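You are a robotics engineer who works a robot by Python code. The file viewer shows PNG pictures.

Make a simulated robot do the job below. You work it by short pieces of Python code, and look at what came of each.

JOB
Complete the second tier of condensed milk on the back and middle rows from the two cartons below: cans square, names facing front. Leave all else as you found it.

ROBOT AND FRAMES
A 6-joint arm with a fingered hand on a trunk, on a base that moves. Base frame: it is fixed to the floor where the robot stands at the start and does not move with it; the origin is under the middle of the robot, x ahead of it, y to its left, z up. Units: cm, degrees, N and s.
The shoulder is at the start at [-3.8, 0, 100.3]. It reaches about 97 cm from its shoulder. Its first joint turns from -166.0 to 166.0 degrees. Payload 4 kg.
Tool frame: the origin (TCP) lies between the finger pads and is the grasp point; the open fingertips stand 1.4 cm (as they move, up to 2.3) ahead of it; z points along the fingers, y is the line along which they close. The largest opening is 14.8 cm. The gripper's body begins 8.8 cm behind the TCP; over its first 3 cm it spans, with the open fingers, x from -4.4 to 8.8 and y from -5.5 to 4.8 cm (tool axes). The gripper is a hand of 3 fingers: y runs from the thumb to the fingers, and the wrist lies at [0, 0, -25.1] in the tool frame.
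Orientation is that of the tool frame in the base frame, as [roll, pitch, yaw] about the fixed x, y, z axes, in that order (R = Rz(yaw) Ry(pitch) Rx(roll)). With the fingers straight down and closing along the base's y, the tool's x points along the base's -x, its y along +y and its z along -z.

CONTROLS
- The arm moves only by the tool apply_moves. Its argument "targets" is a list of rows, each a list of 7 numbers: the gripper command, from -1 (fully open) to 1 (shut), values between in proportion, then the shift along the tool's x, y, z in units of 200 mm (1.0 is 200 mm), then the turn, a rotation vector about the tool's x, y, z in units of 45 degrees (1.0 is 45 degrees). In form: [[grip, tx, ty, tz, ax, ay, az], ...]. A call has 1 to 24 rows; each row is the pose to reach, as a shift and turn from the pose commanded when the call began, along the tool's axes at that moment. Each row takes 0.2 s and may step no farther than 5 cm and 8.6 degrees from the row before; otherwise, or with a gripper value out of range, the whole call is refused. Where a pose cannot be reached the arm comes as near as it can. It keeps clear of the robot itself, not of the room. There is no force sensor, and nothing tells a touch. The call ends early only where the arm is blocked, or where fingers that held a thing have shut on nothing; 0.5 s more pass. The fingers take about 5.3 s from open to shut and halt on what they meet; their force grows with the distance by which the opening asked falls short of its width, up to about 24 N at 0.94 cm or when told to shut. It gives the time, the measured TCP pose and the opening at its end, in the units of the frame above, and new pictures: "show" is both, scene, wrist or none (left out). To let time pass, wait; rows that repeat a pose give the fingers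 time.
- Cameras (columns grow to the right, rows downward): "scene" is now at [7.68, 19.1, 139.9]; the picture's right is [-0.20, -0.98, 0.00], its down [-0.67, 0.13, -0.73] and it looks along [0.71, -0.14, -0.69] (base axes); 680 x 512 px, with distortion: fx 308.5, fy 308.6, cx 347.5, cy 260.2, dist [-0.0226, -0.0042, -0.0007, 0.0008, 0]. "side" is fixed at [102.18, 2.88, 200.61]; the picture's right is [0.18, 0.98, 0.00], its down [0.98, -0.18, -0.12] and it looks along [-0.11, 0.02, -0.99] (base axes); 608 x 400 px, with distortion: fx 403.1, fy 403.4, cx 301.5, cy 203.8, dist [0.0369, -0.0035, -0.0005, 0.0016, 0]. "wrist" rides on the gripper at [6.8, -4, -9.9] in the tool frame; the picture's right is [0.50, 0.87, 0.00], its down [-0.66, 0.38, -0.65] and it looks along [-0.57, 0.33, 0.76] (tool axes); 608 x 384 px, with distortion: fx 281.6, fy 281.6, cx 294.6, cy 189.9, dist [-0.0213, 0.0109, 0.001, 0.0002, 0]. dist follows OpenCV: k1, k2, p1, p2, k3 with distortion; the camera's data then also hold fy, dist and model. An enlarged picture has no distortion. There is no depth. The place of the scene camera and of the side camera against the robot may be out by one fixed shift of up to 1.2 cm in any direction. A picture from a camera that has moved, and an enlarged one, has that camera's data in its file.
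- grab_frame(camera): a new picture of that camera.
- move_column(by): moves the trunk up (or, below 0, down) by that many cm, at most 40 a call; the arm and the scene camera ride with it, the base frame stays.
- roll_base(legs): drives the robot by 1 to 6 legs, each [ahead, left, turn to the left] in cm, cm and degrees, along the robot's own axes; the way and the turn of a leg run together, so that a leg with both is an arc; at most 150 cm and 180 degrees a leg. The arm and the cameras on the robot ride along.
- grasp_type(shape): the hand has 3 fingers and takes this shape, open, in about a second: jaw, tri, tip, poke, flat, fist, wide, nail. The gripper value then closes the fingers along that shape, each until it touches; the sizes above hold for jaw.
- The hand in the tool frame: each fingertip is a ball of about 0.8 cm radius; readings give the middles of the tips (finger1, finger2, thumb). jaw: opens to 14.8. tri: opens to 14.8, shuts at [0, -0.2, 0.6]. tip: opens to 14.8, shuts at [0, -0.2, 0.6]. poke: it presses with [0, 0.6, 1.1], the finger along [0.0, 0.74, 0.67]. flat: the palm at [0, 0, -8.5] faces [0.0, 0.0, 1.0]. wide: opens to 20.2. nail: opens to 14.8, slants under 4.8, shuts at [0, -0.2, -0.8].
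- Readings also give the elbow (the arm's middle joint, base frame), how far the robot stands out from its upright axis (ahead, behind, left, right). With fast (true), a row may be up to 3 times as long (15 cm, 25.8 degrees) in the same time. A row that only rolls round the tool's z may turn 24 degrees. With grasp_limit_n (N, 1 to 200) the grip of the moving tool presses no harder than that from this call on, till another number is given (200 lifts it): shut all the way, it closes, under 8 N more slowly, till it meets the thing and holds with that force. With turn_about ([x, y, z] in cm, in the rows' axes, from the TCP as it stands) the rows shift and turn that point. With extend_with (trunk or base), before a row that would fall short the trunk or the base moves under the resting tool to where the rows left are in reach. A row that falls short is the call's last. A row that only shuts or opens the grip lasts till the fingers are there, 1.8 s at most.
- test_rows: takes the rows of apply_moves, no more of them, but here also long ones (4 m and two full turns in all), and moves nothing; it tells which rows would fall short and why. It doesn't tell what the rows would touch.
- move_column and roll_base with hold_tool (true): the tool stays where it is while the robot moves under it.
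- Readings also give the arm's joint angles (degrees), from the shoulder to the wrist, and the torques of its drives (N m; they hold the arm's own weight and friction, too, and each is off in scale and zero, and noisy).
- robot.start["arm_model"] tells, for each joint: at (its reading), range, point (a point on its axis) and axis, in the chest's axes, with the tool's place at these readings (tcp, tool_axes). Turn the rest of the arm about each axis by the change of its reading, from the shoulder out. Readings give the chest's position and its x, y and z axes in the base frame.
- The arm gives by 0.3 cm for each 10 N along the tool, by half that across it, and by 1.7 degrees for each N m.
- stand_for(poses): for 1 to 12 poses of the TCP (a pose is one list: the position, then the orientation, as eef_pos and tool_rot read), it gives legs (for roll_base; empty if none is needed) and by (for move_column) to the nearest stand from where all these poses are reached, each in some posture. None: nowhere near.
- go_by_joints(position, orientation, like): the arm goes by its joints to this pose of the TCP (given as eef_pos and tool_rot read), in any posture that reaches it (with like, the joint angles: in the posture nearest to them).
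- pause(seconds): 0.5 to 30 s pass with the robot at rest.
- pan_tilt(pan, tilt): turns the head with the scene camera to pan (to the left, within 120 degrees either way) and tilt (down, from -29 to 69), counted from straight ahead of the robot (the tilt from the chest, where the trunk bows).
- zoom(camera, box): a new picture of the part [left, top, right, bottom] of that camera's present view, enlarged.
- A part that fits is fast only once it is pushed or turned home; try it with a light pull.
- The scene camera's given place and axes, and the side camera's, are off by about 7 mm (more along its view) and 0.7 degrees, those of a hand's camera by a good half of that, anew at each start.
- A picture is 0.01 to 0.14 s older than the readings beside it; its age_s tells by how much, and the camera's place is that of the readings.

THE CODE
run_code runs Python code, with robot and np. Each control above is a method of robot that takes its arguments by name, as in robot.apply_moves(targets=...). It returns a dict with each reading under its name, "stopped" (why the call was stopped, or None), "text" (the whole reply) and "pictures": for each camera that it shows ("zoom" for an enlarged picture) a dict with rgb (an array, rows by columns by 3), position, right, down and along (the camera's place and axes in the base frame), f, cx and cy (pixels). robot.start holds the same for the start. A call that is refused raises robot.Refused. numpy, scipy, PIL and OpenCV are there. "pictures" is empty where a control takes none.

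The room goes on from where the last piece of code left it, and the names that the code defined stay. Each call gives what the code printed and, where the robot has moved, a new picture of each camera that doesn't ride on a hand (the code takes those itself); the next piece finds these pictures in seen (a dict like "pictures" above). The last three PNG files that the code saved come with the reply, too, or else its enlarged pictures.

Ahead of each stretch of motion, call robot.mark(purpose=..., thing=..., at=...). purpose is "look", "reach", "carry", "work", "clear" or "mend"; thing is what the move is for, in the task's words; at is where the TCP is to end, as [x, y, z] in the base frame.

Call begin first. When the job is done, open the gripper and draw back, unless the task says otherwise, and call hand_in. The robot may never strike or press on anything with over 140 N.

Request:
begin()

```text
The code runs in /workdir/runs/start0.
time_s: 0.0
eef_pos: [34.48, -3.13, 76.49]
tool_rot: [-180.0, -0.1, 180.0]
grip_width: 14.8
shape: jaw
fingertips: [[7.13, 4.13, 0.53], [-7.02, 4.07, 0.54], [0.02, -8.2, 0.54]]
joint angles: [4.8, 16.7, 0.0, 128.3, 2.3, 23.9, -96.8]
joint torques: [0.29, -19.1, -1.75, -3.55, -0.04, 0.09, 0.08]
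elbow: [16.9, -1.01, 131.7]
trunk travel left (down, up): [-15.3, 16.4]
robot x, y, heading: [0.03, -0.12, 0.0]
stands out: [42.7, 31.5, 34.9, 26.0]
chest position: [-6.76, -0.02, 100.86]
chest axes: [[0.9808, 0.0, -0.1951], [0.0, 1.0, 0.0], [0.1951, 0.0, 0.9808]]
head pan, tilt: [-11.3, 43.4]
at 0 s; pictures: scene, side
```

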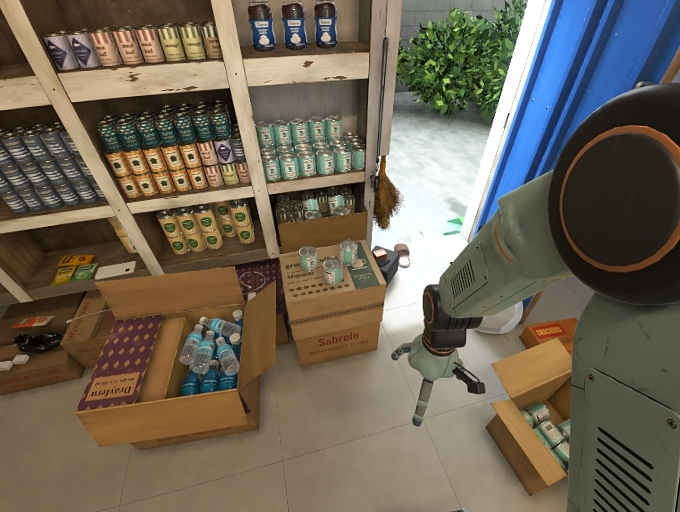

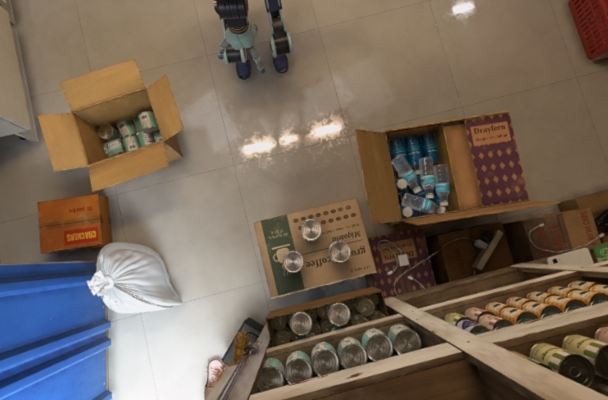

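```python
from PIL import Image
import json
print({k:v for k,v in robot.start.items() if k not in('pictures','text')})
def save(p,name):
    Image.fromarray(p['rgb']).save(name)
z1=robot.zoom(camera='scene',box=[235,95,385,208])
print(z1['text'])
save(z1['pictures']['zoom'],'z1.png')
z2=robot.zoom(camera='scene',box=[250,175,410,295])
save(z2['pictures']['zoom'],'z2.png')
z3=robot.zoom(camera='side',box=[230,190,450,400])
save(z3['pictures']['zoom'],'z3.png')
print({k:v for k,v in z3['pictures']['zoom'].items() if k!='rgb'})
```

```text
{'stopped': None, 'time_s': 0.0, 'eef_pos': [34.48, -3.13, 76.49], 'tool_rot': [-180.0, -0.1, 180.0], 'grip_width': 14.8, 'shape': 'jaw', 'fingertips': [[7.13, 4.13, 0.53], [-7.02, 4.07, 0.54], [0.02, -8.2, 0.54]], 'joint angles': [4.8, 16.7, 0.0, 128.3, 2.3, 23.9, -96.8], 'joint torques': [0.29, -19.1, -1.75, -3.55, -0.04, 0.09, 0.08], 'elbow': [16.9, -1.01, 131.7], 'trunk travel left (down, up)': [-15.3, 16.4], 'robot x, y, heading': [0.03, -0.12, 0.0], 'stands out': [42.7, 31.5, 34.9, 26.0], 'chest position': [-6.76, -0.02, 100.86], 'chest axes': [[0.9808, 0.0, -0.1951], [0.0, 1.0, 0.0], [0.1951, 0.0, 0.9808]], 'head pan, tilt': [-11.3, 43.4], 'arm_model': {'at': [4.76, 16.68, 0.0, 128.25, 2.29, 23.87, -96.77], 'range': [[-164.0, 164.0], [-84.0, 118.0], [0.0, 0.0], [2.0, 147.0], [-164.0, 164.0], [-115.0, 115.0], [-172.0, 172.0]], 'point': [[3.0, 0.0, -16.75], [3.0, 0.0, 0.0], [6.21, -0.27, 10.76], [17.34, -1.2, 34.77], [26.77, -1.98, 27.9], [40.23, -3.1, 8.67], [41.59, -3.1, 1.8]], 'axis': [[0.0, 0.0, -1.0], [0.0831, 0.9965, 0.0], [0.0, 0.0, 0.0], [0.0831, 0.9965, 0.0], [0.5725, -0.0477, -0.8185], [0.1156, 0.993, 0.023], [0.195, 0.0, -0.9808]], 'slides': [False, False, False, False, False, False, False], 'tcp': [45.12, -3.1, -15.92],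 'tool_axes': [[-0.9808, 0.0, -0.195], [0.0, 1.0, 0.0], [0.195, 0.0, -0.9808]]}}
4.48 times; it has an f, cx and cy of its own
{'position': array([102.18,   2.88, 200.61]), 'right': array([0.178, 0.984, 0.   ]), 'down': array([ 0.9773, -0.1768, -0.1165]), 'along': array([-0.1147,  0.0207, -0.9932]), 'f': 768.0, 'cx': 231.4, 'cy': 26.2, 'age_s': 0.064}
at 0 s; pictures: z1.png, z2.png, z3.png
```

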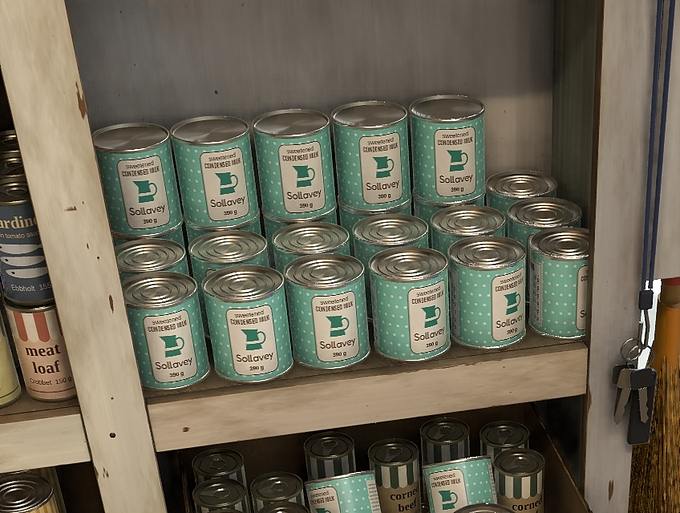

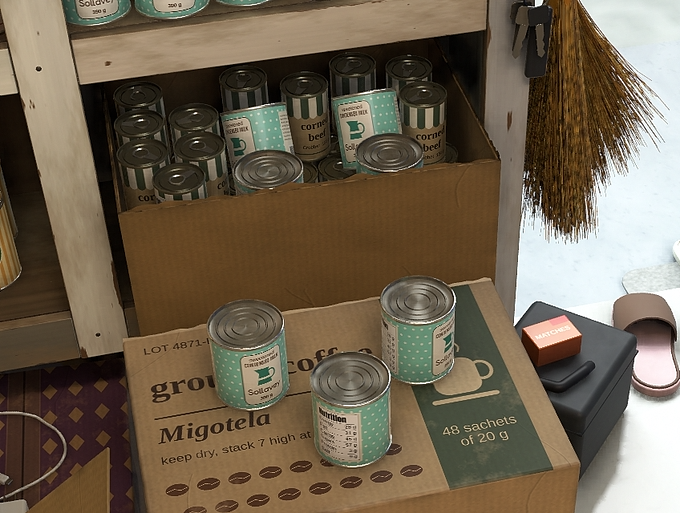

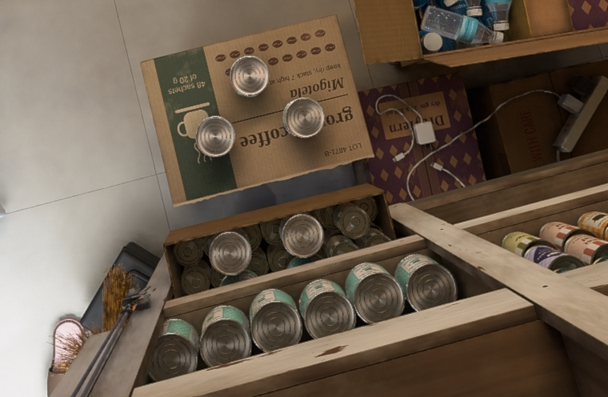

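```python
z1=robot.zoom(camera='scene',box=[270,172,370,247])
save(z1['pictures']['zoom'],'z1.png')
z2=robot.zoom(camera='side',box=[260,280,400,372])
save(z2['pictures']['zoom'],'z2.png')
z3=robot.zoom(camera='side',box=[30,50,200,200])
save(z3['pictures']['zoom'],'z3.png')
print(robot.start['pictures'].keys())
for k,p in robot.start['pictures'].items(): print(k,{a:b for a,b in p.items() if a!='rgb'})
print([m for m in dir(robot) if not m.startswith('_')])
```

```text
dict_keys(['scene', 'wrist', 'side'])
scene {'position': array([  7.68,  19.1 , 139.9 ]), 'right': array([-0.1955, -0.9807,  0.    ]), 'down': array([-0.6738,  0.1344, -0.7266]), 'along': array([ 0.7126, -0.1421, -0.6871]), 'f': 308.5, 'cx': 347.5, 'cy': 260.2, 'fy': 308.6, 'dist': array([-0.0226, -0.0042, -0.0007,  0.0008,  0.    ]), 'model': 'radial', 'age_s': 0.083}
wrist {'position': array([27.71, -6.93, 86.44]), 'right': array([-4.993e-01,  8.664e-01, -5.000e-04]), 'down': array([0.6553, 0.3779, 0.6541]), 'along': array([ 0.5669,  0.3263, -0.7565]), 'f': 281.6, 'cx': 294.6, 'cy': 189.9, 'fy': 281.6, 'dist': array([-0.0213,  0.0109,  0.001 ,  0.0002,  0.    ]), 'model': 'radial', 'age_s': 0.084}
side {'position': array([102.18,   2.88, 200.61]), 'right': array([0.178, 0.984, 0.   ]), 'down': array([ 0.9773, -0.1768, -0.1165]), 'along': array([-0.1147,  0.0207, -0.9932]), 'f': 403.1, 'cx': 301.5, 'cy': 203.8, 'fy': 403.4, 'dist': array([ 0.0369, -0.0035, -0.0005,  0.0016,  0.    ]), 'model': 'radial', 'age_s': 0.064}
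['Refused', 'start']
at 0 s; pictures: z1.png, z2.png, z3.png
```

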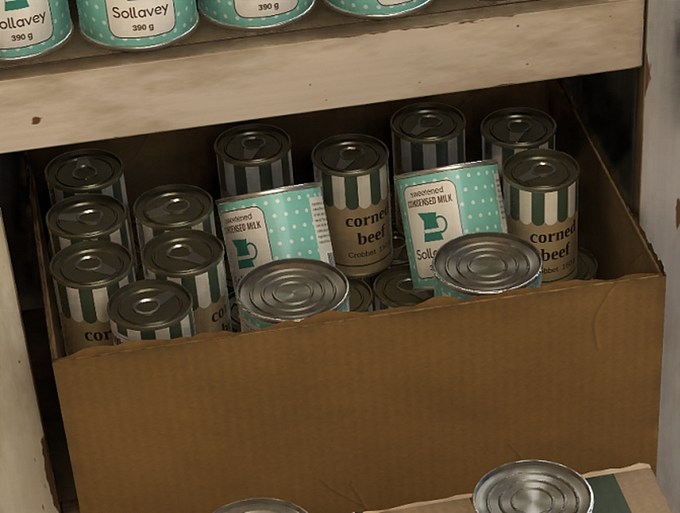

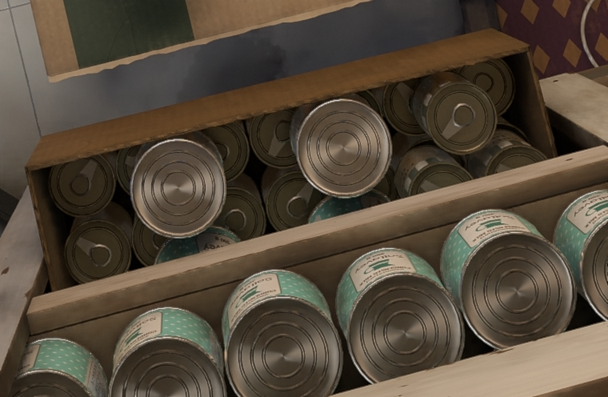

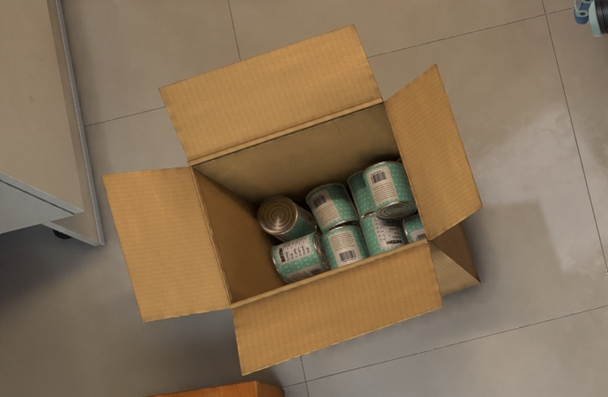

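```python
import cv2
from scipy.spatial.transform import Rotation as Rot
from scipy.optimize import least_squares
np.set_printoptions(precision=2,suppress=True,linewidth=160)
def camR(p): return np.array([p['right'],p['down'],p['along']],float)
def camK(p): return np.array([[p['f'],0,p['cx']],[0,p.get('fy',p['f']),p['cy']],[0,0,1.]])
def ray(p,uv):
    d=np.array(p.get('dist',np.zeros(5)),float)
    n=cv2.undistortPoints(np.array([[uv]],float),camK(p),d)[0,0]
    v=camR(p).T@np.array([n[0],n[1],1.]); return np.array(p['position'],float),v/np.linalg.norm(v)
def proj(p,X):
    X=np.atleast_2d(np.array(X,float)); Xc=(X-np.array(p['position']))@camR(p).T
    d=np.array(p.get('dist',np.zeros(5)),float)
    uv,_=cv2.projectPoints(Xc,np.zeros(3),np.zeros(3),camK(p),d); return uv[:,0]
def tri(*obs):
    A=np.zeros((3,3));b=np.zeros(3);rs=[]
    for p,uv in obs:
        o,v=ray(p,uv);M=np.eye(3)-np.outer(v,v);A+=M;b+=M@o;rs.append((o,M))
    X=np.linalg.solve(A,b);return X,[round(float(np.linalg.norm(M@(X-o))),2) for o,M in rs]
def onz(p,uv,z):
    o,v=ray(p,uv);return o+v*(z-o[2])/v[2]
def onx(p,uv,x):
    o,v=ray(p,uv);return o+v*(x-o[0])/v[0]
def Z(cam,box,name=None):
    p=robot.zoom(camera=cam,box=[int(round(b)) for b in box])['pictures']['zoom']
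    if name: save(p,name)
    return p
a1=Z('scene',[235,95,385,208]);a2=Z('scene',[250,175,410,295]);a3=Z('side',[230,190,450,400])
b1=Z('scene',[270,172,370,247]);b2=Z('side',[260,280,400,372])
print('coffee L',tri((a2,(246,323)),(a3,(303,117))))
print('coffee M',tri((a2,(351,377)),(a3,(249,75))))
print('coffee R',tri((a2,(418,299)),(a3,(214,136))))
print('beef L',tri((b1,(293,289)),(b2,(344,147))))
print('beef R',tri((b1,(487,262)),(b2,(178,188))))
print('beef carton corner L',tri((b1,(53,360)),(b2,(528,45))))
print('beef carton corner R',tri((b1,(665,277)),(b2,(27,168))))
for s,t in zip([(159,289),(243,282),(325,271),(409,263),(487,254),(563,244)],[(432,287),(379,298),(329,315),(277,327),(226,343),(173,358)]):
    print('front row',tri((a1,s),(a3,t)))
print('coffee corner backL',tri((a2,(124,339)),(a3,(373,156))))
print('coffee corner backR',tri((a2,(491,279)),(a3,(173,205))))
print('shelf edge L',tri((a1,(146,401)),(a3,(421,235))))
print('shelf edge R',tri((a1,(587,345)),(a3,(166,302))))
```

```text
coffee L (array([104.73,  16.35,  54.85]), [0.23, 0.23])
coffee M (array([95.13,  7.63, 54.95]), [0.1, 0.1])
coffee R (array([105.24,  -0.86,  54.64]), [0.15, 0.15])
beef L (array([125.49,  11.76,  58.25]), [0.03, 0.03])
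beef R (array([126.29,  -1.73,  58.1 ]), [0.0, 0.0])
beef carton corner L (array([120.28,  27.77,  58.47]), [0.07, 0.07])
beef carton corner R (array([122.68, -13.35,  57.74]), [0.07, 0.07])
front row (array([132.01,  27.26,  83.67]), [0.26, 0.26])
front row (array([132.21,  19.48,  83.51]), [0.07, 0.07])
front row (array([133.31,  11.79,  83.39]), [0.05, 0.05])
front row (array([133.62,   3.89,  83.33]), [0.11, 0.11])
front row (array([134.57,  -3.85,  83.13]), [0.06, 0.06])
front row (array([135.3 , -11.68,  83.15]), [0.13, 0.13])
coffee corner backL (array([114.9 ,  29.27,  45.94]), [0.09, 0.09])
coffee corner backR (array([117.26, -11.56,  45.71]), [0.03, 0.03])
shelf edge L (array([125.93,  29.36,  75.82]), [0.23, 0.23])
shelf edge R (array([128.83, -12.53,  75.72]), [0.14, 0.14])
at 0 s; pictures: 010_zoom.png, 011_zoom.png, 012_zoom.png
```

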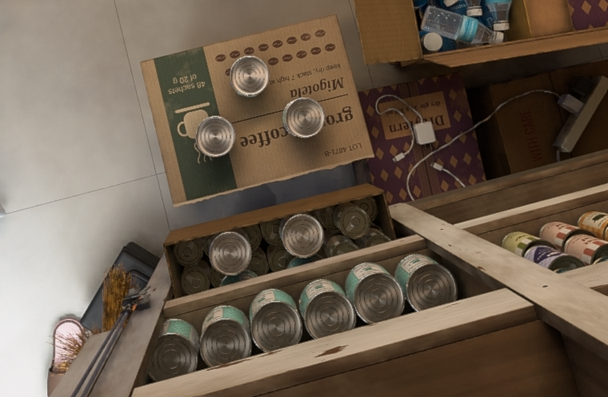

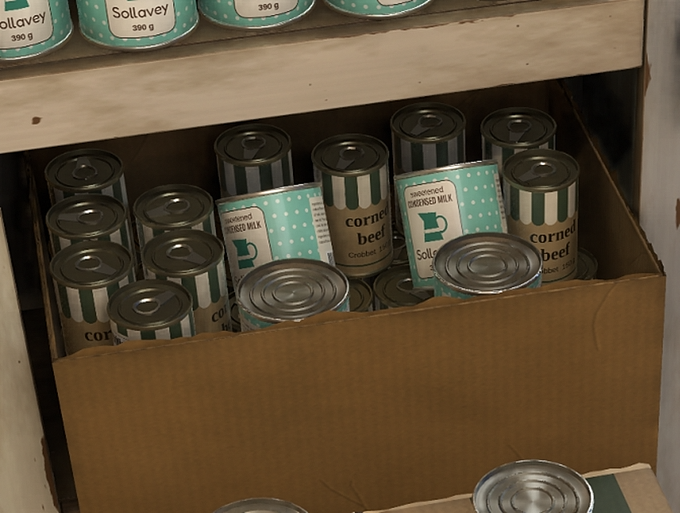

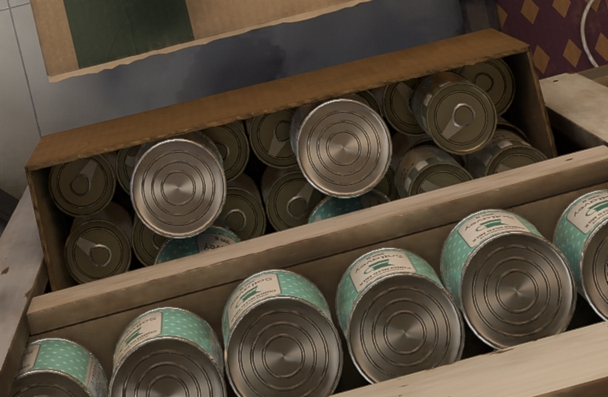

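```python
c1=Z('scene',[215,30,425,200],'z1.png')
c2=Z('scene',[370,310,530,435],'z2.png')
c3=Z('side',[190,0,320,90],'z3.png')
```

```text
at 0 s; pictures: z1.png, z2.png, z3.png
```

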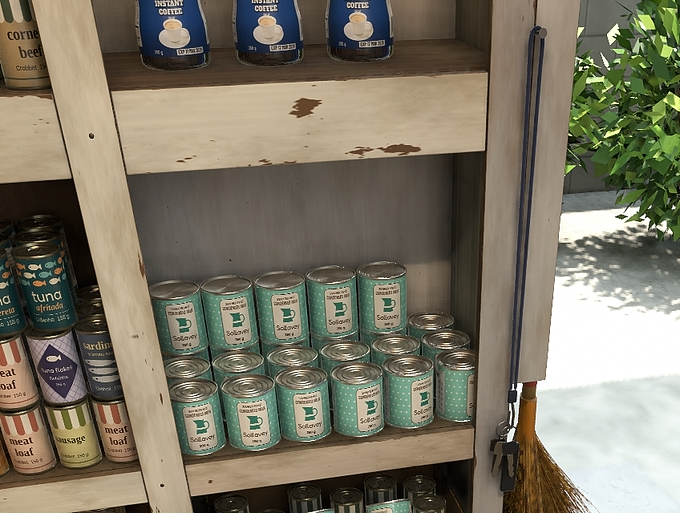

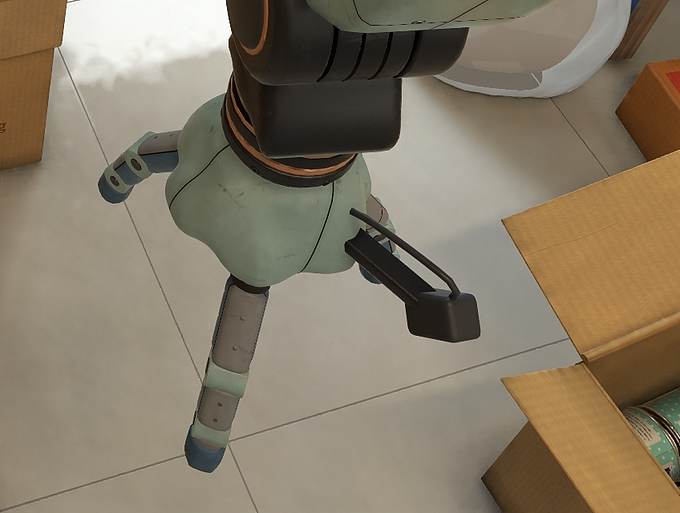

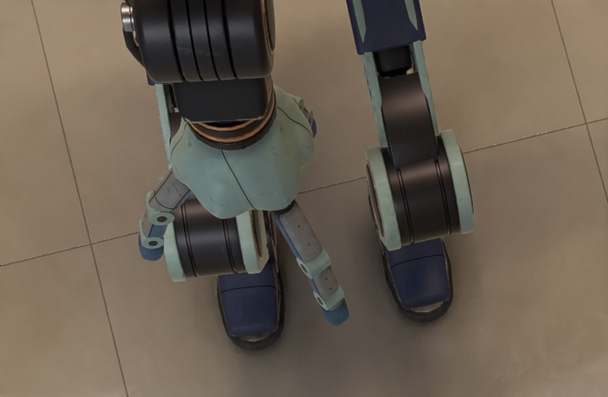

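```python
w0=robot.grab_frame(camera='wrist')['pictures']['wrist'];save(w0,'z1.png')
d2=Z('side',[220,270,420,400],'z2.png')
d3=Z('side',[340,260,550,400],'z3.png')
```

```text
at 0 s; pictures: z1.png, z2.png, z3.png
```

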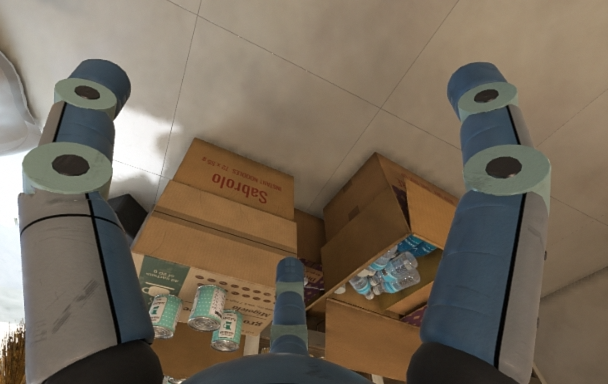

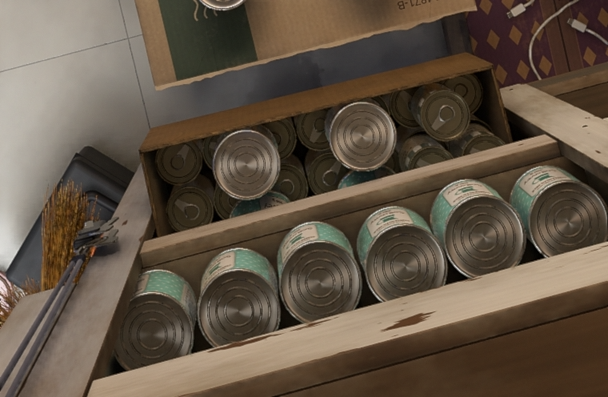

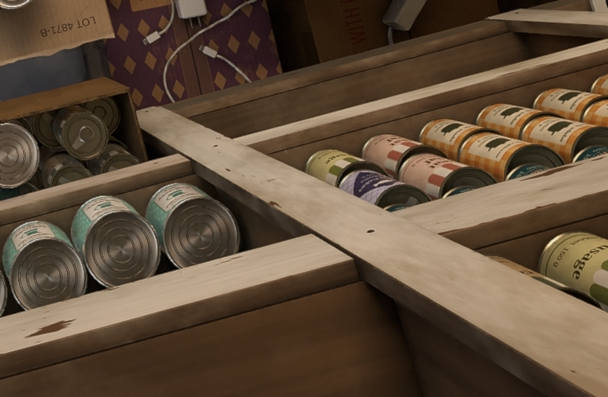

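```python
psi=np.radians(4.2)
def mkS(psi,O):
    Rs=Rot.from_euler('z',psi).as_matrix(); return Rs,np.array(O,float)
Rs,Os=mkS(psi,[128.83,-12.53,0])
def toS(X): return (np.array(X)-Os)@Rs
def frS(X): return np.array(X)@Rs.T+Os
def onu(p,uv,u):
    o,v=ray(p,uv);o=toS(o);v=v@Rs;return o+v*(u-o[0])/v[0]
def onv(p,uv,vv):
    o,v=ray(p,uv);o=toS(o);v=v@Rs;return o+v*(vv-o[1])/v[1]
for n,uv in dict(upTL=(112,92),upTR=(488,72),upBL=(127,175),upBR=(485,151),loTL=(183,460),loTR=(475,424),loBL=(192,497),loBR=(473,458)).items():
    print(n,onu(c1,uv,0))
X,e=tri((c1,(127,175)),(d3,(311,233)));print('upBL',toS(X),e)
X,e=tri((c1,(112,92)),(d3,(354,259)));print('upTL',toS(X),e)
X,e=tri((c1,(485,151)),(d2,(92,381)));print('upBR',toS(X),e)
for uv in [(159,289),(243,282),(325,271),(409,263),(487,254),(563,244)]: print('front',toS(onz(a1,uv,83.4)))
for uv in [(149,255),(228,246),(310,238),(390,229),(468,221),(545,212)]: print('mid',toS(onz(a1,uv,83.4)))
print('back',toS(onz(a1,(521,185),83.4)))
for zz in (91.4,91.8):
  for uv in [(131,137),(210,130),(291,122),(369,114),(447,107)]: print('back up',toS(onz(a1,uv,zz)))
print('wall corner',onu(a1,(553,100),25),onu(a1,(553,100),27),onu(a1,(553,170),27))
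for X in [[104.73,16.35,54.85],[95.13,7.63,54.95],[105.24,-.86,54.64],[125.49,11.76,58.25],[126.29,-1.73,58.1],[120.28,27.77,58.47],[122.68,-13.35,57.74],[114.9,29.27,45.94],[117.26,-11.56,45.71]]: print(toS(X))
print(toS(onz(a3,(336,15),45.9)),toS(onz(a3,(140,61),45.9)))
print('dia',np.linalg.norm(onz(b2,(297,147),58.2)-onz(b2,(391,147),58.2)))
```

```text
upTL [  0.    41.95 119.79]
upTR [  0.    -0.11 119.76]
upBL [  0.    42.12 111.9 ]
upBR [  0.    -0.14 111.74]
loTL [ 0.   42.29 76.43]
loTR [ 0.   -0.33 76.01]
loBL [-0.   42.08 70.5 ]
loBR [ 0.   -0.24 70.44]
upBL [  0.62  42.19 111.78] [0.07, 0.07]
upTL [  0.63  42.15 119.75] [0.2, 0.2]
upBR [  0.83  -0.52 111.54] [0.09, 0.09]
front [ 6.52 39.19 83.4 ]
front [ 5.92 31.59 83.4 ]
front [ 6.2  23.89 83.4 ]
front [ 5.8  15.94 83.4 ]
front [ 5.76  8.34 83.4 ]
front [ 5.98  0.68 83.4 ]
mid [14.14 39.46 83.4 ]
mid [14.16 31.95 83.4 ]
mid [13.88 24.02 83.4 ]
mid [13.87 16.08 83.4 ]
mid [13.68  8.2  83.4 ]
mid [13.76  0.19 83.4 ]
back [21.08  0.63 83.4 ]
back up [22.57 39.05 91.4 ]
back up [22.41 31.55 91.4 ]
back up [22.47 23.66 91.4 ]
back up [22.6  15.88 91.4 ]
back up [22.47  7.97 91.4 ]
back up [21.41 39.06 91.8 ]
back up [21.25 31.62 91.8 ]
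back up [21.3 23.8 91.8]
back up [21.44 16.08 91.8 ]
back up [21.3   8.24 91.8 ]
wall corner [25.   -3.89 90.21] [27.   -4.51 89.52] [27.   -4.67 82.25]
[-21.92  30.57  54.85]
[-32.13  22.57  54.95]
[-22.67  13.37  54.64]
[-1.55 24.47 58.25]
[-1.74 10.96 58.1 ]
[-5.58 40.82 58.47]
[-6.19 -0.37 57.74]
[-10.83  42.71  45.94]
[-11.47   1.81  45.71]
[-39.95  43.    45.9 ] [-40.79   2.22  45.9 ]
dia 7.455239672603679
at 0 s; pictures: none, as the robot has not moved
```

```python
print('toe',onz(c3,(425,322),3),onz(c3,(253,350),3))
for z in (35,40,45,50): print('knee',z,onz(c3,(425,243),z),onz(c3,(420,195),z),onz(c3,(222,278),z))
e1=Z('scene',[400,265,510,365],'z1.png')
e2=Z('scene',[270,228,385,300],'z2.png')
e3=Z('wrist',[0,30,304,384],'z3.png')
```

```text
toe [11.63  9.17  3.  ] [ 11.43 -10.74   3.  ]
knee 35 [18.44  9.53 35.  ] [13.55  9.89 35.  ] [ 18.46 -10.3   35.  ]
knee 40 [20.97  9.32 40.  ] [16.22  9.68 40.  ] [20.98 -9.9  40.  ]
knee 45 [23.5   9.12 45.  ] [18.9   9.47 45.  ] [23.51 -9.5  45.  ]
knee 50 [26.03  8.92 50.  ] [21.57  9.26 50.  ] [26.04 -9.11 50.  ]
at 0 s; pictures: z1.png, z2.png, z3.png
```

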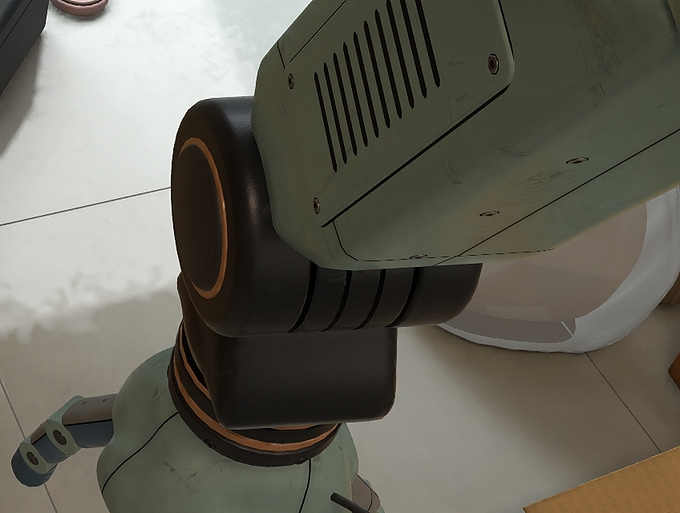

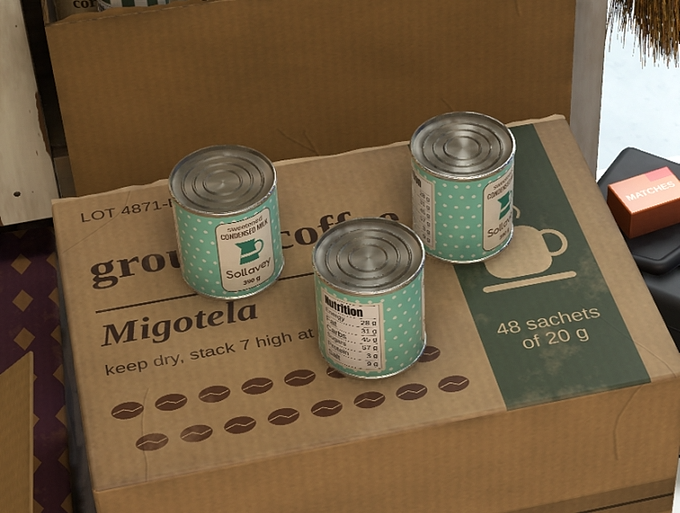

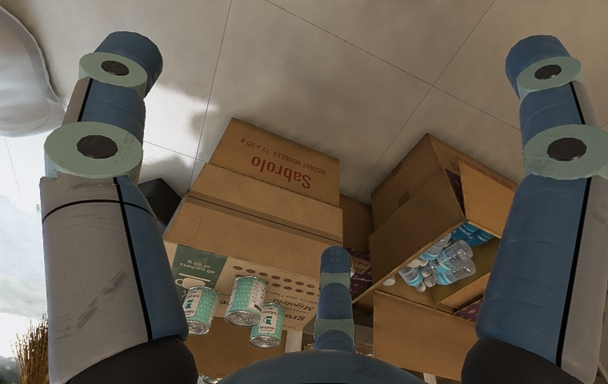

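```python
def Rof(rpy): return Rot.from_euler('xyz',rpy,degrees=True).as_matrix()
st=robot.start
def toolray(p,uv,r):
    o,v=ray(p,uv);R=Rof(r['tool_rot']);return (o-np.array(r['eef_pos']))@R,v@R
for hw in (0.9,1.0):
  for n,uv in dict(j2=(72,165),j2out=(22,170),j2in=(112,168),j3=(87,92),j3out=(56,88),j3in=(117,98),base=(80,380)).items():
    o,v=toolray(w0,uv,st);print(hw,n,o+v*(hw-o[0])/v[0])
for n,uv in dict(tipend=(98,59),tipin=(131,88),proxin=(152,338),proxin2=(118,215),proxout=(18,195),proxout2=(28,372)).items():
    o,v=toolray(w0,uv,st);print(0,n,o+v*(0-o[0])/v[0])
print(toolray(w0,(294.6,189.9),st))
am=st['arm_model']
AP=np.array(am['point']);AX=np.array(am['axis']);Q0=np.array(am['at']);RG=np.array(am['range'])
T0=np.array(am['tcp']);R0=np.array(am['tool_axes']).T
def fk(q,r):
    R=np.eye(3);t=np.zeros(3);pts=[]
    for i in range(7):
        pts.append(R@AP[i]+t)
        if i==2: continue
        Ri=Rot.from_rotvec(AX[i]/np.linalg.norm(AX[i])*np.radians(q[i]-Q0[i])).as_matrix()
        t=R@(AP[i]-Ri@AP[i])+t;R=R@Ri
    C=np.array(r['chest axes']).T;c=np.array(r['chest position'])
    return C@(R@T0+t)+c,C@R@R0,np.array(pts)@C.T+c
print(fk(Q0,st))
# wrist width
print('wrist',onz(c3,(128,50),101.6),onz(c3,(273,45),101.6),onz(c3,(200,82),101.6),proj(c3,[34.5,-3.1,101.6]))
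print('hand',onz(c3,(170,165),88),onz(c3,(313,150),88),onz(c3,(235,217),88),proj(c3,[34.5,-3.1,88]))
print('water flap',toS(onz(st['pictures']['side'],(356,130),55)),toS(onz(st['pictures']['side'],(373,222),55)))
X,e=tri((st['pictures']['side'],(356,130)),(st['pictures']['scene'],(274,366)));print(toS(X),e)
X,e=tri((st['pictures']['side'],(373,222)),(st['pictures']['scene'],(275,280)));print(toS(X),e)
print('sabrolo',toS(onz(st['pictures']['scene'],(300,366),0)),toS(onz(st['pictures']['scene'],(376,349),0)))
print('robot',toS([0,0,0]))
```

```text
0.9 j2 [ 0.9  -6.39 -4.66]
0.9 j2out [ 0.9  -7.   -5.26]
0.9 j2in [ 0.9  -5.68 -4.31]
0.9 j3 [ 0.9  -7.55 -1.77]
0.9 j3out [ 0.9  -8.12 -2.19]
0.9 j3in [ 0.9  -6.87 -1.41]
0.9 base [ 0.9  -4.15 -8.64]
1.0 j2 [ 1.   -6.35 -4.75]
1.0 j2out [ 1.   -6.95 -5.34]
1.0 j2in [ 1.   -5.65 -4.4 ]
1.0 j3 [ 1.   -7.49 -1.91]
1.0 j3out [ 1.   -8.05 -2.33]
1.0 j3in [ 1.   -6.82 -1.56]
1.0 base [ 1.   -4.14 -8.66]
0 tipend [ 0.   -8.93  1.83]
0 tipin [ 0.   -7.29  0.91]
0 proxin [ 0.   -3.31 -7.57]
0 proxin2 [ 0.   -5.15 -4.92]
0 proxout [ 0.   -7.13 -5.25]
0 proxout2 [ 0.   -4.98 -8.42]
(array([ 6.79, -3.8 , -9.94]), array([-0.57,  0.33,  0.76]))
(array([34.39, -3.12, 76.44]), array([[-1.,  0., -0.],
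       [ 0.,  1.,  0.],
       [ 0.,  0., -1.]]), array([[ -7.09,  -0.02,  83.85],
       [ -3.82,  -0.02, 100.27],
       [  1.43,  -0.29, 110.2 ],
       [ 17.03,  -1.22, 131.58],
       [ 24.94,  -2.  , 123.  ],
       [ 34.39,  -3.12, 101.51],
       [ 34.38,  -3.12,  94.51]]))
wrist [ 37.35  -8.17 101.6 ] [ 38.55   0.21 101.6 ] [ 40.06  -4.35 101.6 ] [[205.97  -9.26]]
hand [36.92 -8.21 88.  ] [37.57  1.24 88.  ] [41.25 -4.57 88.  ] [[240.53 117.92]]
water flap [-63.61  48.    55.  ] [-29.15  44.92  55.  ]
[-65.62  49.98  47.25] [0.34, 0.34]
[-29.3   46.01  49.06] [0.04, 0.04]
sabrolo [-41.85  43.15   0.  ] [-42.91   4.51   0.  ]
robot [-127.57   21.93    0.  ]
at 0 s; pictures: none, as the robot has not moved
```

```python
ref0=dict(beefL=Z('scene',[285,185,345,230]),beefR=Z('scene',[315,180,375,225]),shelfL=Z('scene',[245,110,335,190]),shelfR=Z('scene',[295,105,385,185]))
tgt=frS([-66,16,0]);print(tgt)
robot.mark(purpose='reach',thing='condensed milk cans on the carton below the shelf',at=[float(x) for x in frS([-31.5,13,76.5])])
# an arc leg: chord direction is turned by half of the turn
d=Rot.from_euler('z',-2.1,degrees=True).apply(tgt-np.array([0.03,-0.12,0]))
r=robot.roll_base(legs=[[float(d[0]),float(d[1]),4.2]])
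print(r['text'])
```

```text
[61.84 -1.41  0.  ]
time_s: 9.3
eef_pos: [94.9, -2.42, 76.59]
tool_rot: [179.9, 0.1, -176.2]
grip_width: 14.8
shape: jaw
fingertips: [[7.13, 4.13, 0.53], [-7.02, 4.07, 0.54], [0.02, -8.2, 0.54]]
joint angles: [4.8, 16.7, 0.0, 128.2, 2.3, 23.9, -96.8]
joint torques: [0.36, -18.47, -1.52, -3.49, -0.03, 0.11, 0.13]
elbow: [77.58, -1.64, 131.45]
trunk travel left (down, up): [-15.3, 16.4]
robot x, y, heading: [60.69, -1.79, 3.8]
stands out: [42.7, 31.5, 34.9, 26.0]
chest position: [53.72, -2.06, 100.95]
chest axes: [[0.9787, 0.0636, -0.1952], [-0.0649, 0.9979, 0.0], [0.1948, 0.0127, 0.9808]]
head pan, tilt: [-11.3, 43.4]
stopped in leg 1: the robot was blocked; the commanded pose is now the measured one
at 9 s; pictures: scene, side, 023_zoom.png, 024_zoom.png, 025_zoom.png
```

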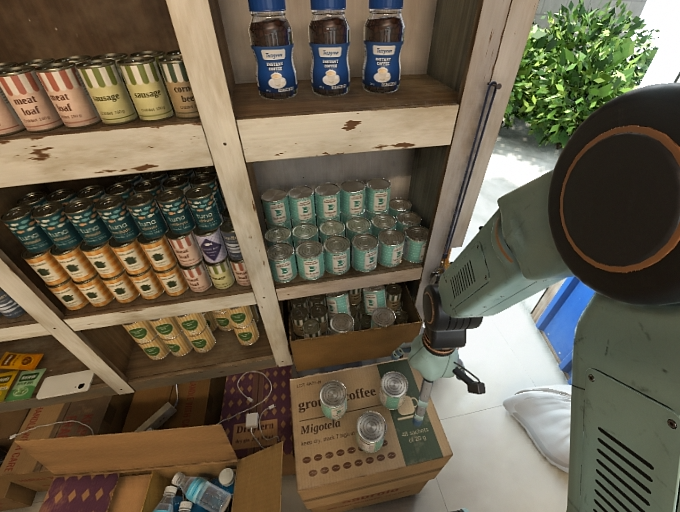

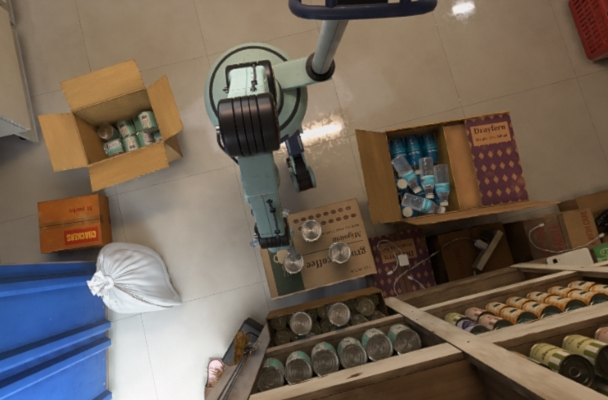

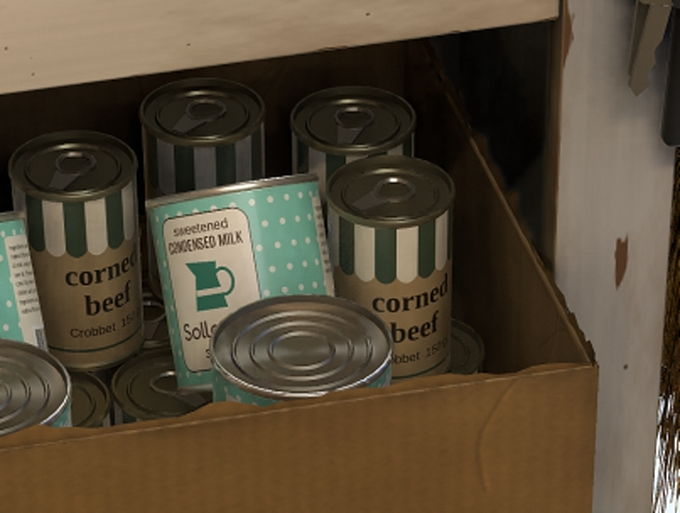

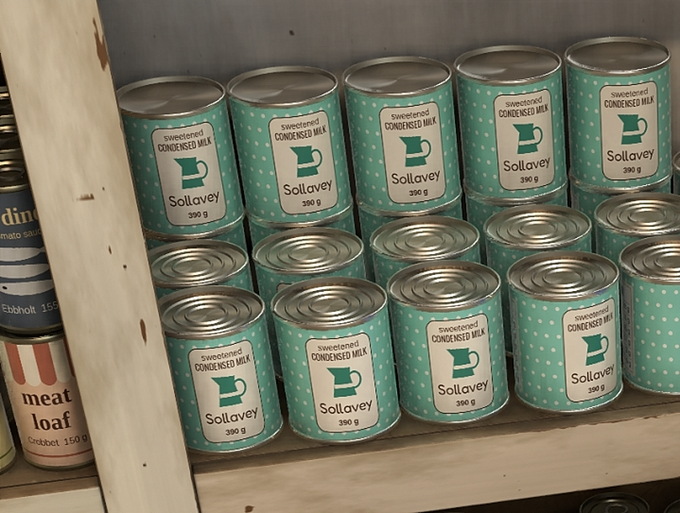

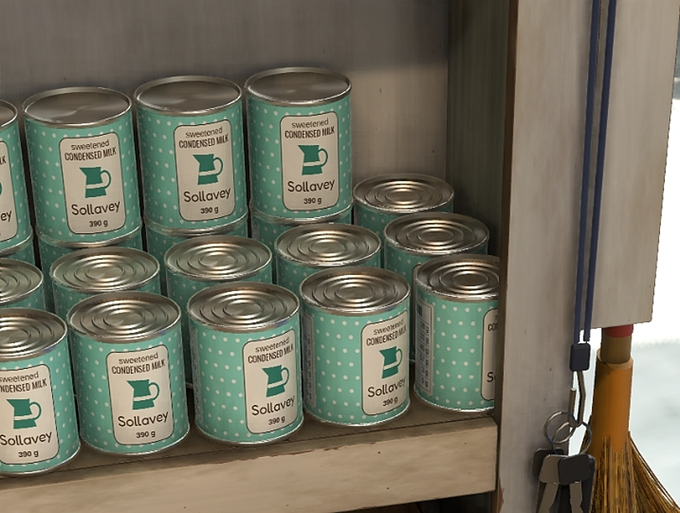

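```python
last=r
s1=seen['scene'];sd1=seen['side']
a3b=Z('side',[230,190,450,400])
Image.fromarray(np.hstack([a3['rgb'],a3b['rgb']])).save('z1.png')
f1=Z('scene',[305,268,418,353],'z2.png')
f2=Z('scene',[255,160,435,295],'z3.png')
print({a:b for a,b in s1.items() if a!='rgb'})
```

```text
{'position': array([ 66.84,  17.94, 139.89]), 'right': array([-0.13, -0.99,  0.  ]), 'down': array([-0.68,  0.09, -0.73]), 'along': array([ 0.72, -0.1 , -0.69]), 'f': 308.5, 'cx': 347.5, 'cy': 260.2, 'fy': 308.6, 'dist': array([-0.02, -0.  , -0.  ,  0.  ,  0.  ]), 'model': 'radial', 'age_s': 0.076}
at 9 s; pictures: z1.png, z2.png, z3.png
```

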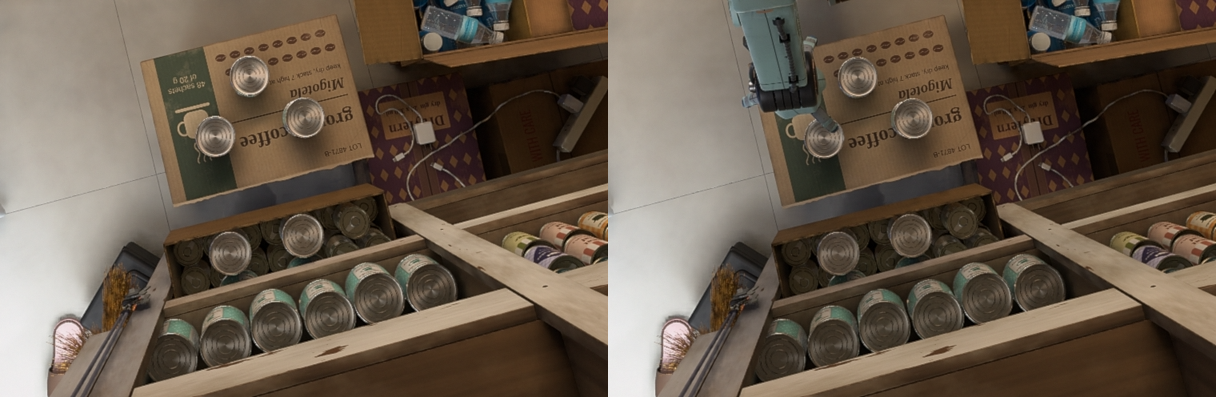

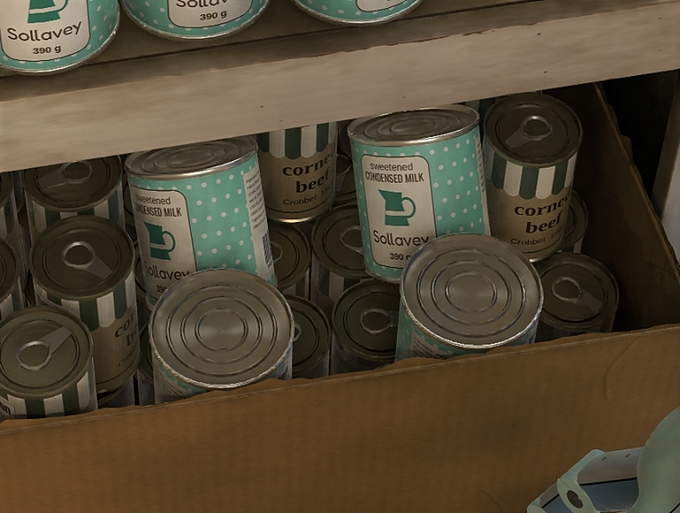

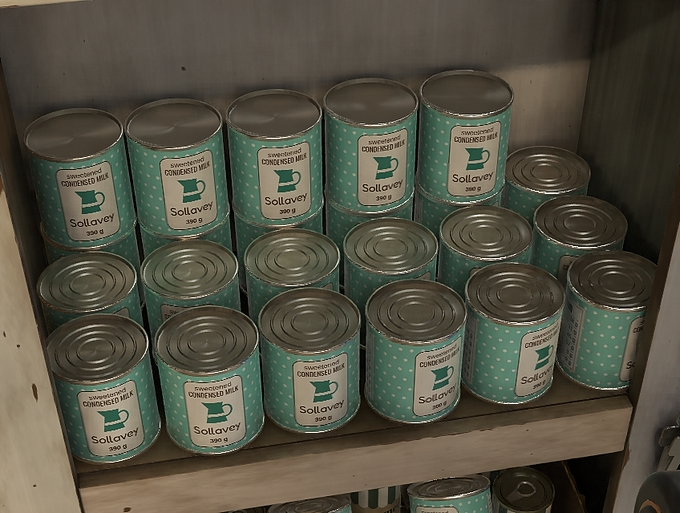

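```python
g1=Z('scene',[305,360,435,460],'z1.png')
obs={}
fr0=[(159,289),(243,282),(325,271),(409,263),(487,254),(563,244)]
frs=[(432,287),(379,298),(329,315),(277,327),(226,343),(173,358)]
fr1=[(96,350),(206,340),(310,321),(417,312),(514,294),(616,279)]
md0=[(149,255),(228,246),(310,238),(390,229),(468,221),(545,212)]
md1=[(87,281),(190,269),(292,258),(391,246),(485,233),(581,222)]
bu0=[(131,137),(210,130),(291,122),(369,114),(447,107)]
bu1=[(73,133),(174,123),(275,113),(371,101),(466,93)]
for i in range(6):
    X,e=tri((a1,fr0[i]),(f2,fr1[i]));X2,e2=tri((a3,frs[i]),(f2,fr1[i]));print('front',toS(X),e,toS(X2),e2)
for i in range(6):
    X,e=tri((a1,md0[i]),(f2,md1[i]));print('mid',toS(X),e)
for i in range(5):
    X,e=tri((a1,bu0[i]),(f2,bu1[i]));print('bu',toS(X),e)
X,e=tri((a1,(521,185)),(f2,(547,170)));print('b6',toS(X),e)
for n,(s,t) in dict(beefL=((293,289),(222,328)),beefR=((487,262),(472,291)),leanL=((268,190),(191,158)),leanR=((446,169),(413,125)),leanLl=((216,197),(125,166)),leanLr=((321,184),(257,146)),leanRl=((394,177),(348,132)),leanRr=((497,161),(479,116)),
    cbR=((541,170),(533,129)),cbL1=((184,254),(83,258)),cbL2=((174,205),(70,175)),cbL0=((150,304),(40,352))).items():
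    X,e=tri((b1,s),(f1,t));print(n,toS(X),e)
```

```text
front [ 4.26 39.65 84.54] [0.45, 0.45] [ 6.41 40.08 82.76] [0.19, 0.19]
front [ 4.23 31.99 84.2 ] [0.29, 0.29] [ 6.01 32.03 82.64] [0.18, 0.18]
front [ 5.27 24.23 83.82] [0.22, 0.22] [ 6.47 24.13 82.74] [0.12, 0.12]
front [ 4.52 16.32 83.96] [0.13, 0.13] [ 6.2  16.05 82.51] [0.08, 0.08]
front [ 5.72  8.4  83.4 ] [0.05, 0.05] [ 6.45  8.21 82.78] [0.06, 0.06]
front [ 5.19  0.69 83.87] [0.26, 0.26] [ 6.42  0.04 82.99] [0.21, 0.21]
mid [12.97 39.95 84.04] [0.49, 0.49]
mid [13.31 32.26 83.8 ] [0.26, 0.26]
mid [13.36 24.26 83.62] [0.17, 0.17]
mid [13.3  16.28 83.63] [0.1, 0.1]
mid [13.93  8.23 83.27] [0.09, 0.09]
mid [13.33  0.3  83.59] [0.02, 0.02]
bu [21.45 39.49 91.93] [0.45, 0.45]
bu [22.22 31.83 91.51] [0.27, 0.27]
bu [22.21 23.86 91.48] [0.17, 0.17]
bu [22.77 15.93 91.33] [0.09, 0.09]
bu [22.18  8.09 91.48] [0.06, 0.06]
b6 [21.96  0.3  83.08] [0.08, 0.08]
beefL [-4.28 25.   60.15] [0.2, 0.2]
beefR [-4.61 11.78 60.1 ] [0.09, 0.09]
leanL [ 6.54 24.63 61.07] [0.21, 0.21]
leanR [ 7.03 11.77 60.32] [0.14, 0.14]
leanLl [ 6.78 28.26 60.98] [0.24, 0.24]
leanLr [ 7.06 20.8  60.59] [0.18, 0.18]
leanRl [ 7.57 15.44 59.96] [0.14, 0.14]
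leanRr [ 6.71  8.05 60.57] [0.07, 0.07]
cbR [ 5.6   5.12 60.  ] [0.07, 0.07]
cbL1 [ 1.51 31.37 60.3 ] [0.25, 0.25]
cbL2 [ 6.92 31.25 60.77] [0.31, 0.31]
cbL0 [-4.24 34.37 60.72] [0.21, 0.21]
at 9 s; pictures: z1.png
```

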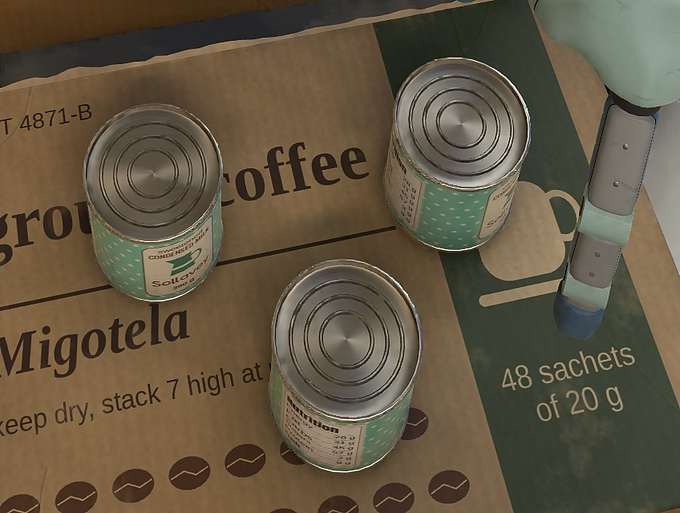

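```python
from scipy.ndimage import map_coordinates,gaussian_filter
from scipy.optimize import minimize
def basis(n):
    n=np.array(n,float);n/=np.linalg.norm(n);a=np.cross([0,1,0],n);a/=np.linalg.norm(a);return a,np.cross(n,a),n
def lidfit(p,uv,z,n=(0,0,1),rng=0.6):
    g=gaussian_filter(p['rgb'].astype(float).mean(2),0.7);g=g-gaussian_filter(g,3)
    X0=onz(p,uv,z);a,b,n=basis(n)
    rr=np.arange(0.8,3.0,0.04);th=np.linspace(0,2*np.pi,72,endpoint=False)
    P=(rr[:,None,None]*(np.cos(th)[None,:,None]*a+np.sin(th)[None,:,None]*b)).reshape(-1,3)
    Rm=camR(p);pos=np.array(p['position'])
    def sc(d):
        Xc=(P+X0+d[0]*a+d[1]*b-pos)@Rm.T
        u=Xc[:,0]/Xc[:,2]*p['f']+p['cx'];v=Xc[:,1]/Xc[:,2]*p['f']+p['cy']
        s=map_coordinates(g,[v,u],order=1,mode='nearest').reshape(len(rr),-1).mean(1)
        return -np.sum(s**2)
    gs=np.arange(-rng,rng+.01,0.1)
    best=min(((sc((x,y)),x,y) for x in gs for y in gs))
    m=minimize(sc,best[1:],method='Nelder-Mead',options=dict(xatol=.003,initial_simplex=np.array(best[1:])+np.array([[0,0],[.05,0],[0,.05]])))
    return proj(p,X0+m.x[0]*a+m.x[1]*b)[0]
OBS=[]  # (camera kind, picture, uv, name, sigma in native px)
def addlid(kind,p,uv,name,z,**k):
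    q=lidfit(p,uv,z,**k);OBS.append((kind,p,q,name,0.25));return q
def showobs(p,name):
    im=p['rgb'].copy()
    for k,pp,q,n,s in OBS:
        if pp is p: cv2.drawMarker(im,tuple(int(round(x)) for x in q),(255,0,0),cv2.MARKER_CROSS,9,1)
    if name: Image.fromarray(im).save(name)
    return im
for i in range(6):
    addlid('scene0',a1,fr0[i],'F%d'%(i+1),83.2);addlid('side',a3,frs[i],'F%d'%(i+1),83.2);addlid('scene',f2,fr1[i],'F%d'%(i+1),83.2)
    addlid('scene0',a1,md0[i],'M%d'%(i+1),83.2);addlid('scene',f2,md1[i],'M%d'%(i+1),83.2)
addlid('scene0',a1,(521,185),'B6',83.2);addlid('scene',f2,(547,170),'B6',83.2)
addlid('scene0',b1,(293,289),'bL',58);addlid('scene0',b1,(487,262),'bR',58)
addlid('side',b2,(344,147),'bL',58);addlid('side',b2,(178,188),'bR',58)
addlid('scene',f1,(222,328),'bL',58);addlid('scene',f1,(472,291),'bR',58)
h1=Z('side',[270,210,372,277])
for n,uv,uv2 in (('cL',(154,174),(303,118)),('cM',(347,338),(249,76)),('cR',(461,124),(215,137))):
    addlid('scene',g1,uv,n,54.5);addlid('side',h1,proj(h1,onz(a3,uv2,54.5))[0],n,54.5)
w1=robot.grab_frame(camera='wrist')['pictures']['wrist'];save(w1,'z3.png')
Image.fromarray(np.hstack([showobs(a1,None),showobs(f2,None)])).save('z1.png')
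Image.fromarray(np.hstack([showobs(a3,None)[:390],showobs(h1,None)[:390]])).save('z2.png')
```

```text
at 9 s; pictures: z3.png, z1.png, z2.png
```

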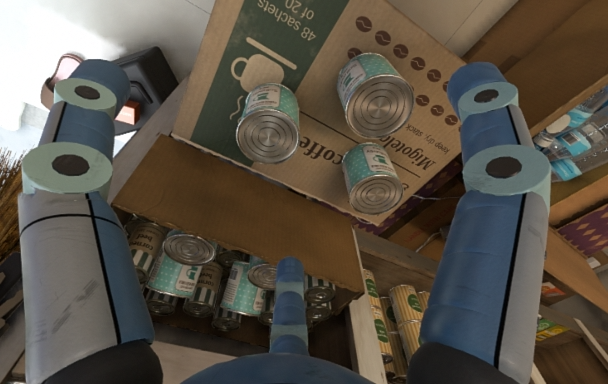

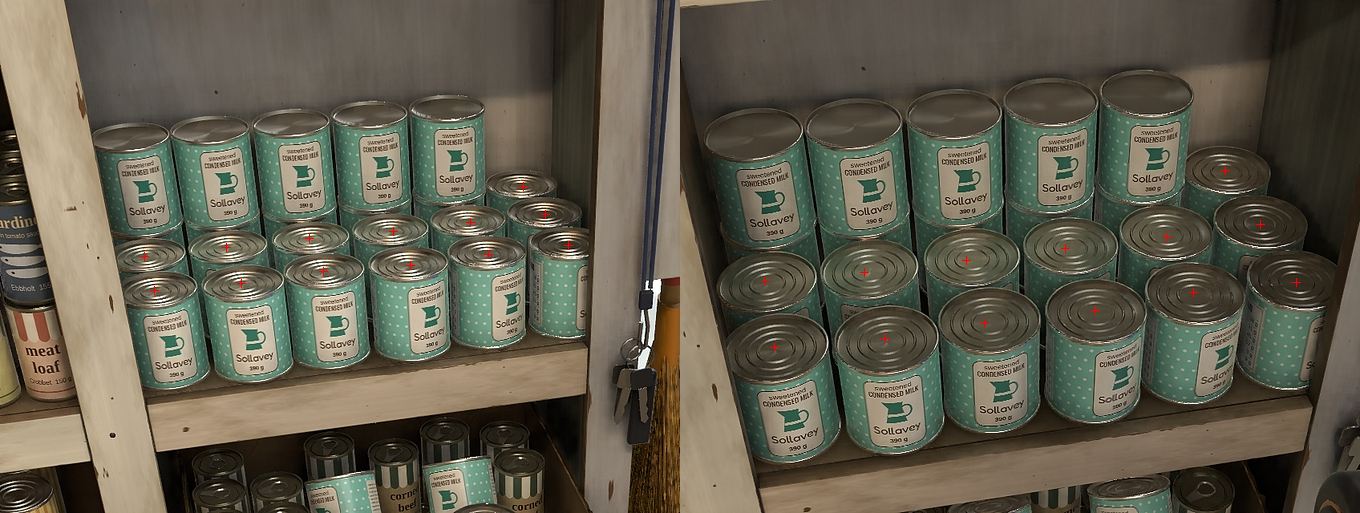

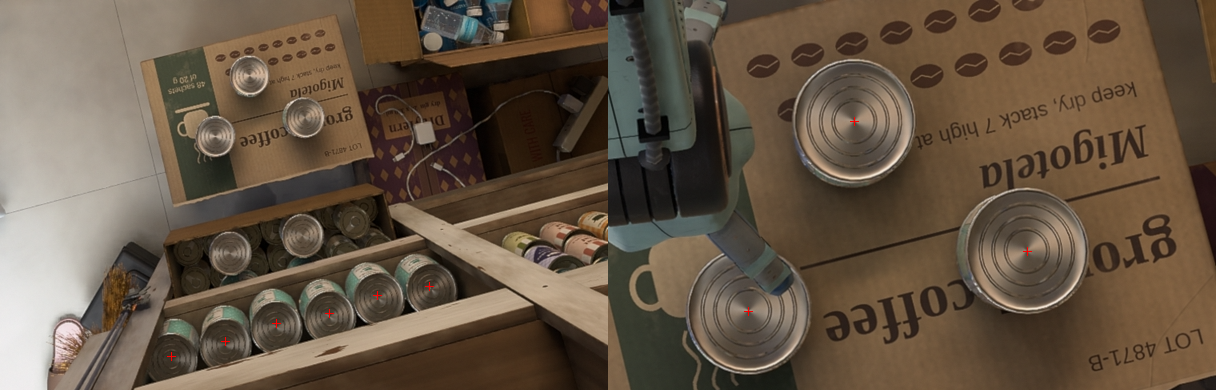

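```python
wz1=Z('wrist',[190,45,470,222],'z1.png')
wz2=Z('wrist',[130,205,345,341],'z2.png')
wz3=Z('wrist',[140,222,250,312],'z3.png')
for o in OBS:
    if o[1] is f2: print(o[3],o[2])
```

```text
F1 [ 94.08 346.71]
M1 [ 84.88 281.  ]
F2 [205.02 338.49]
M2 [183.88 271.97]
F3 [304.06 323.07]
M3 [286.44 260.02]
F4 [414.5  309.91]
M4 [385.26 248.32]
F5 [513.22 292.14]
M5 [486.63 237.29]
F6 [616.26 282.01]
M6 [580.17 223.87]
B6 [544.91 169.55]
at 9 s; pictures: z1.png, z2.png, z3.png
```

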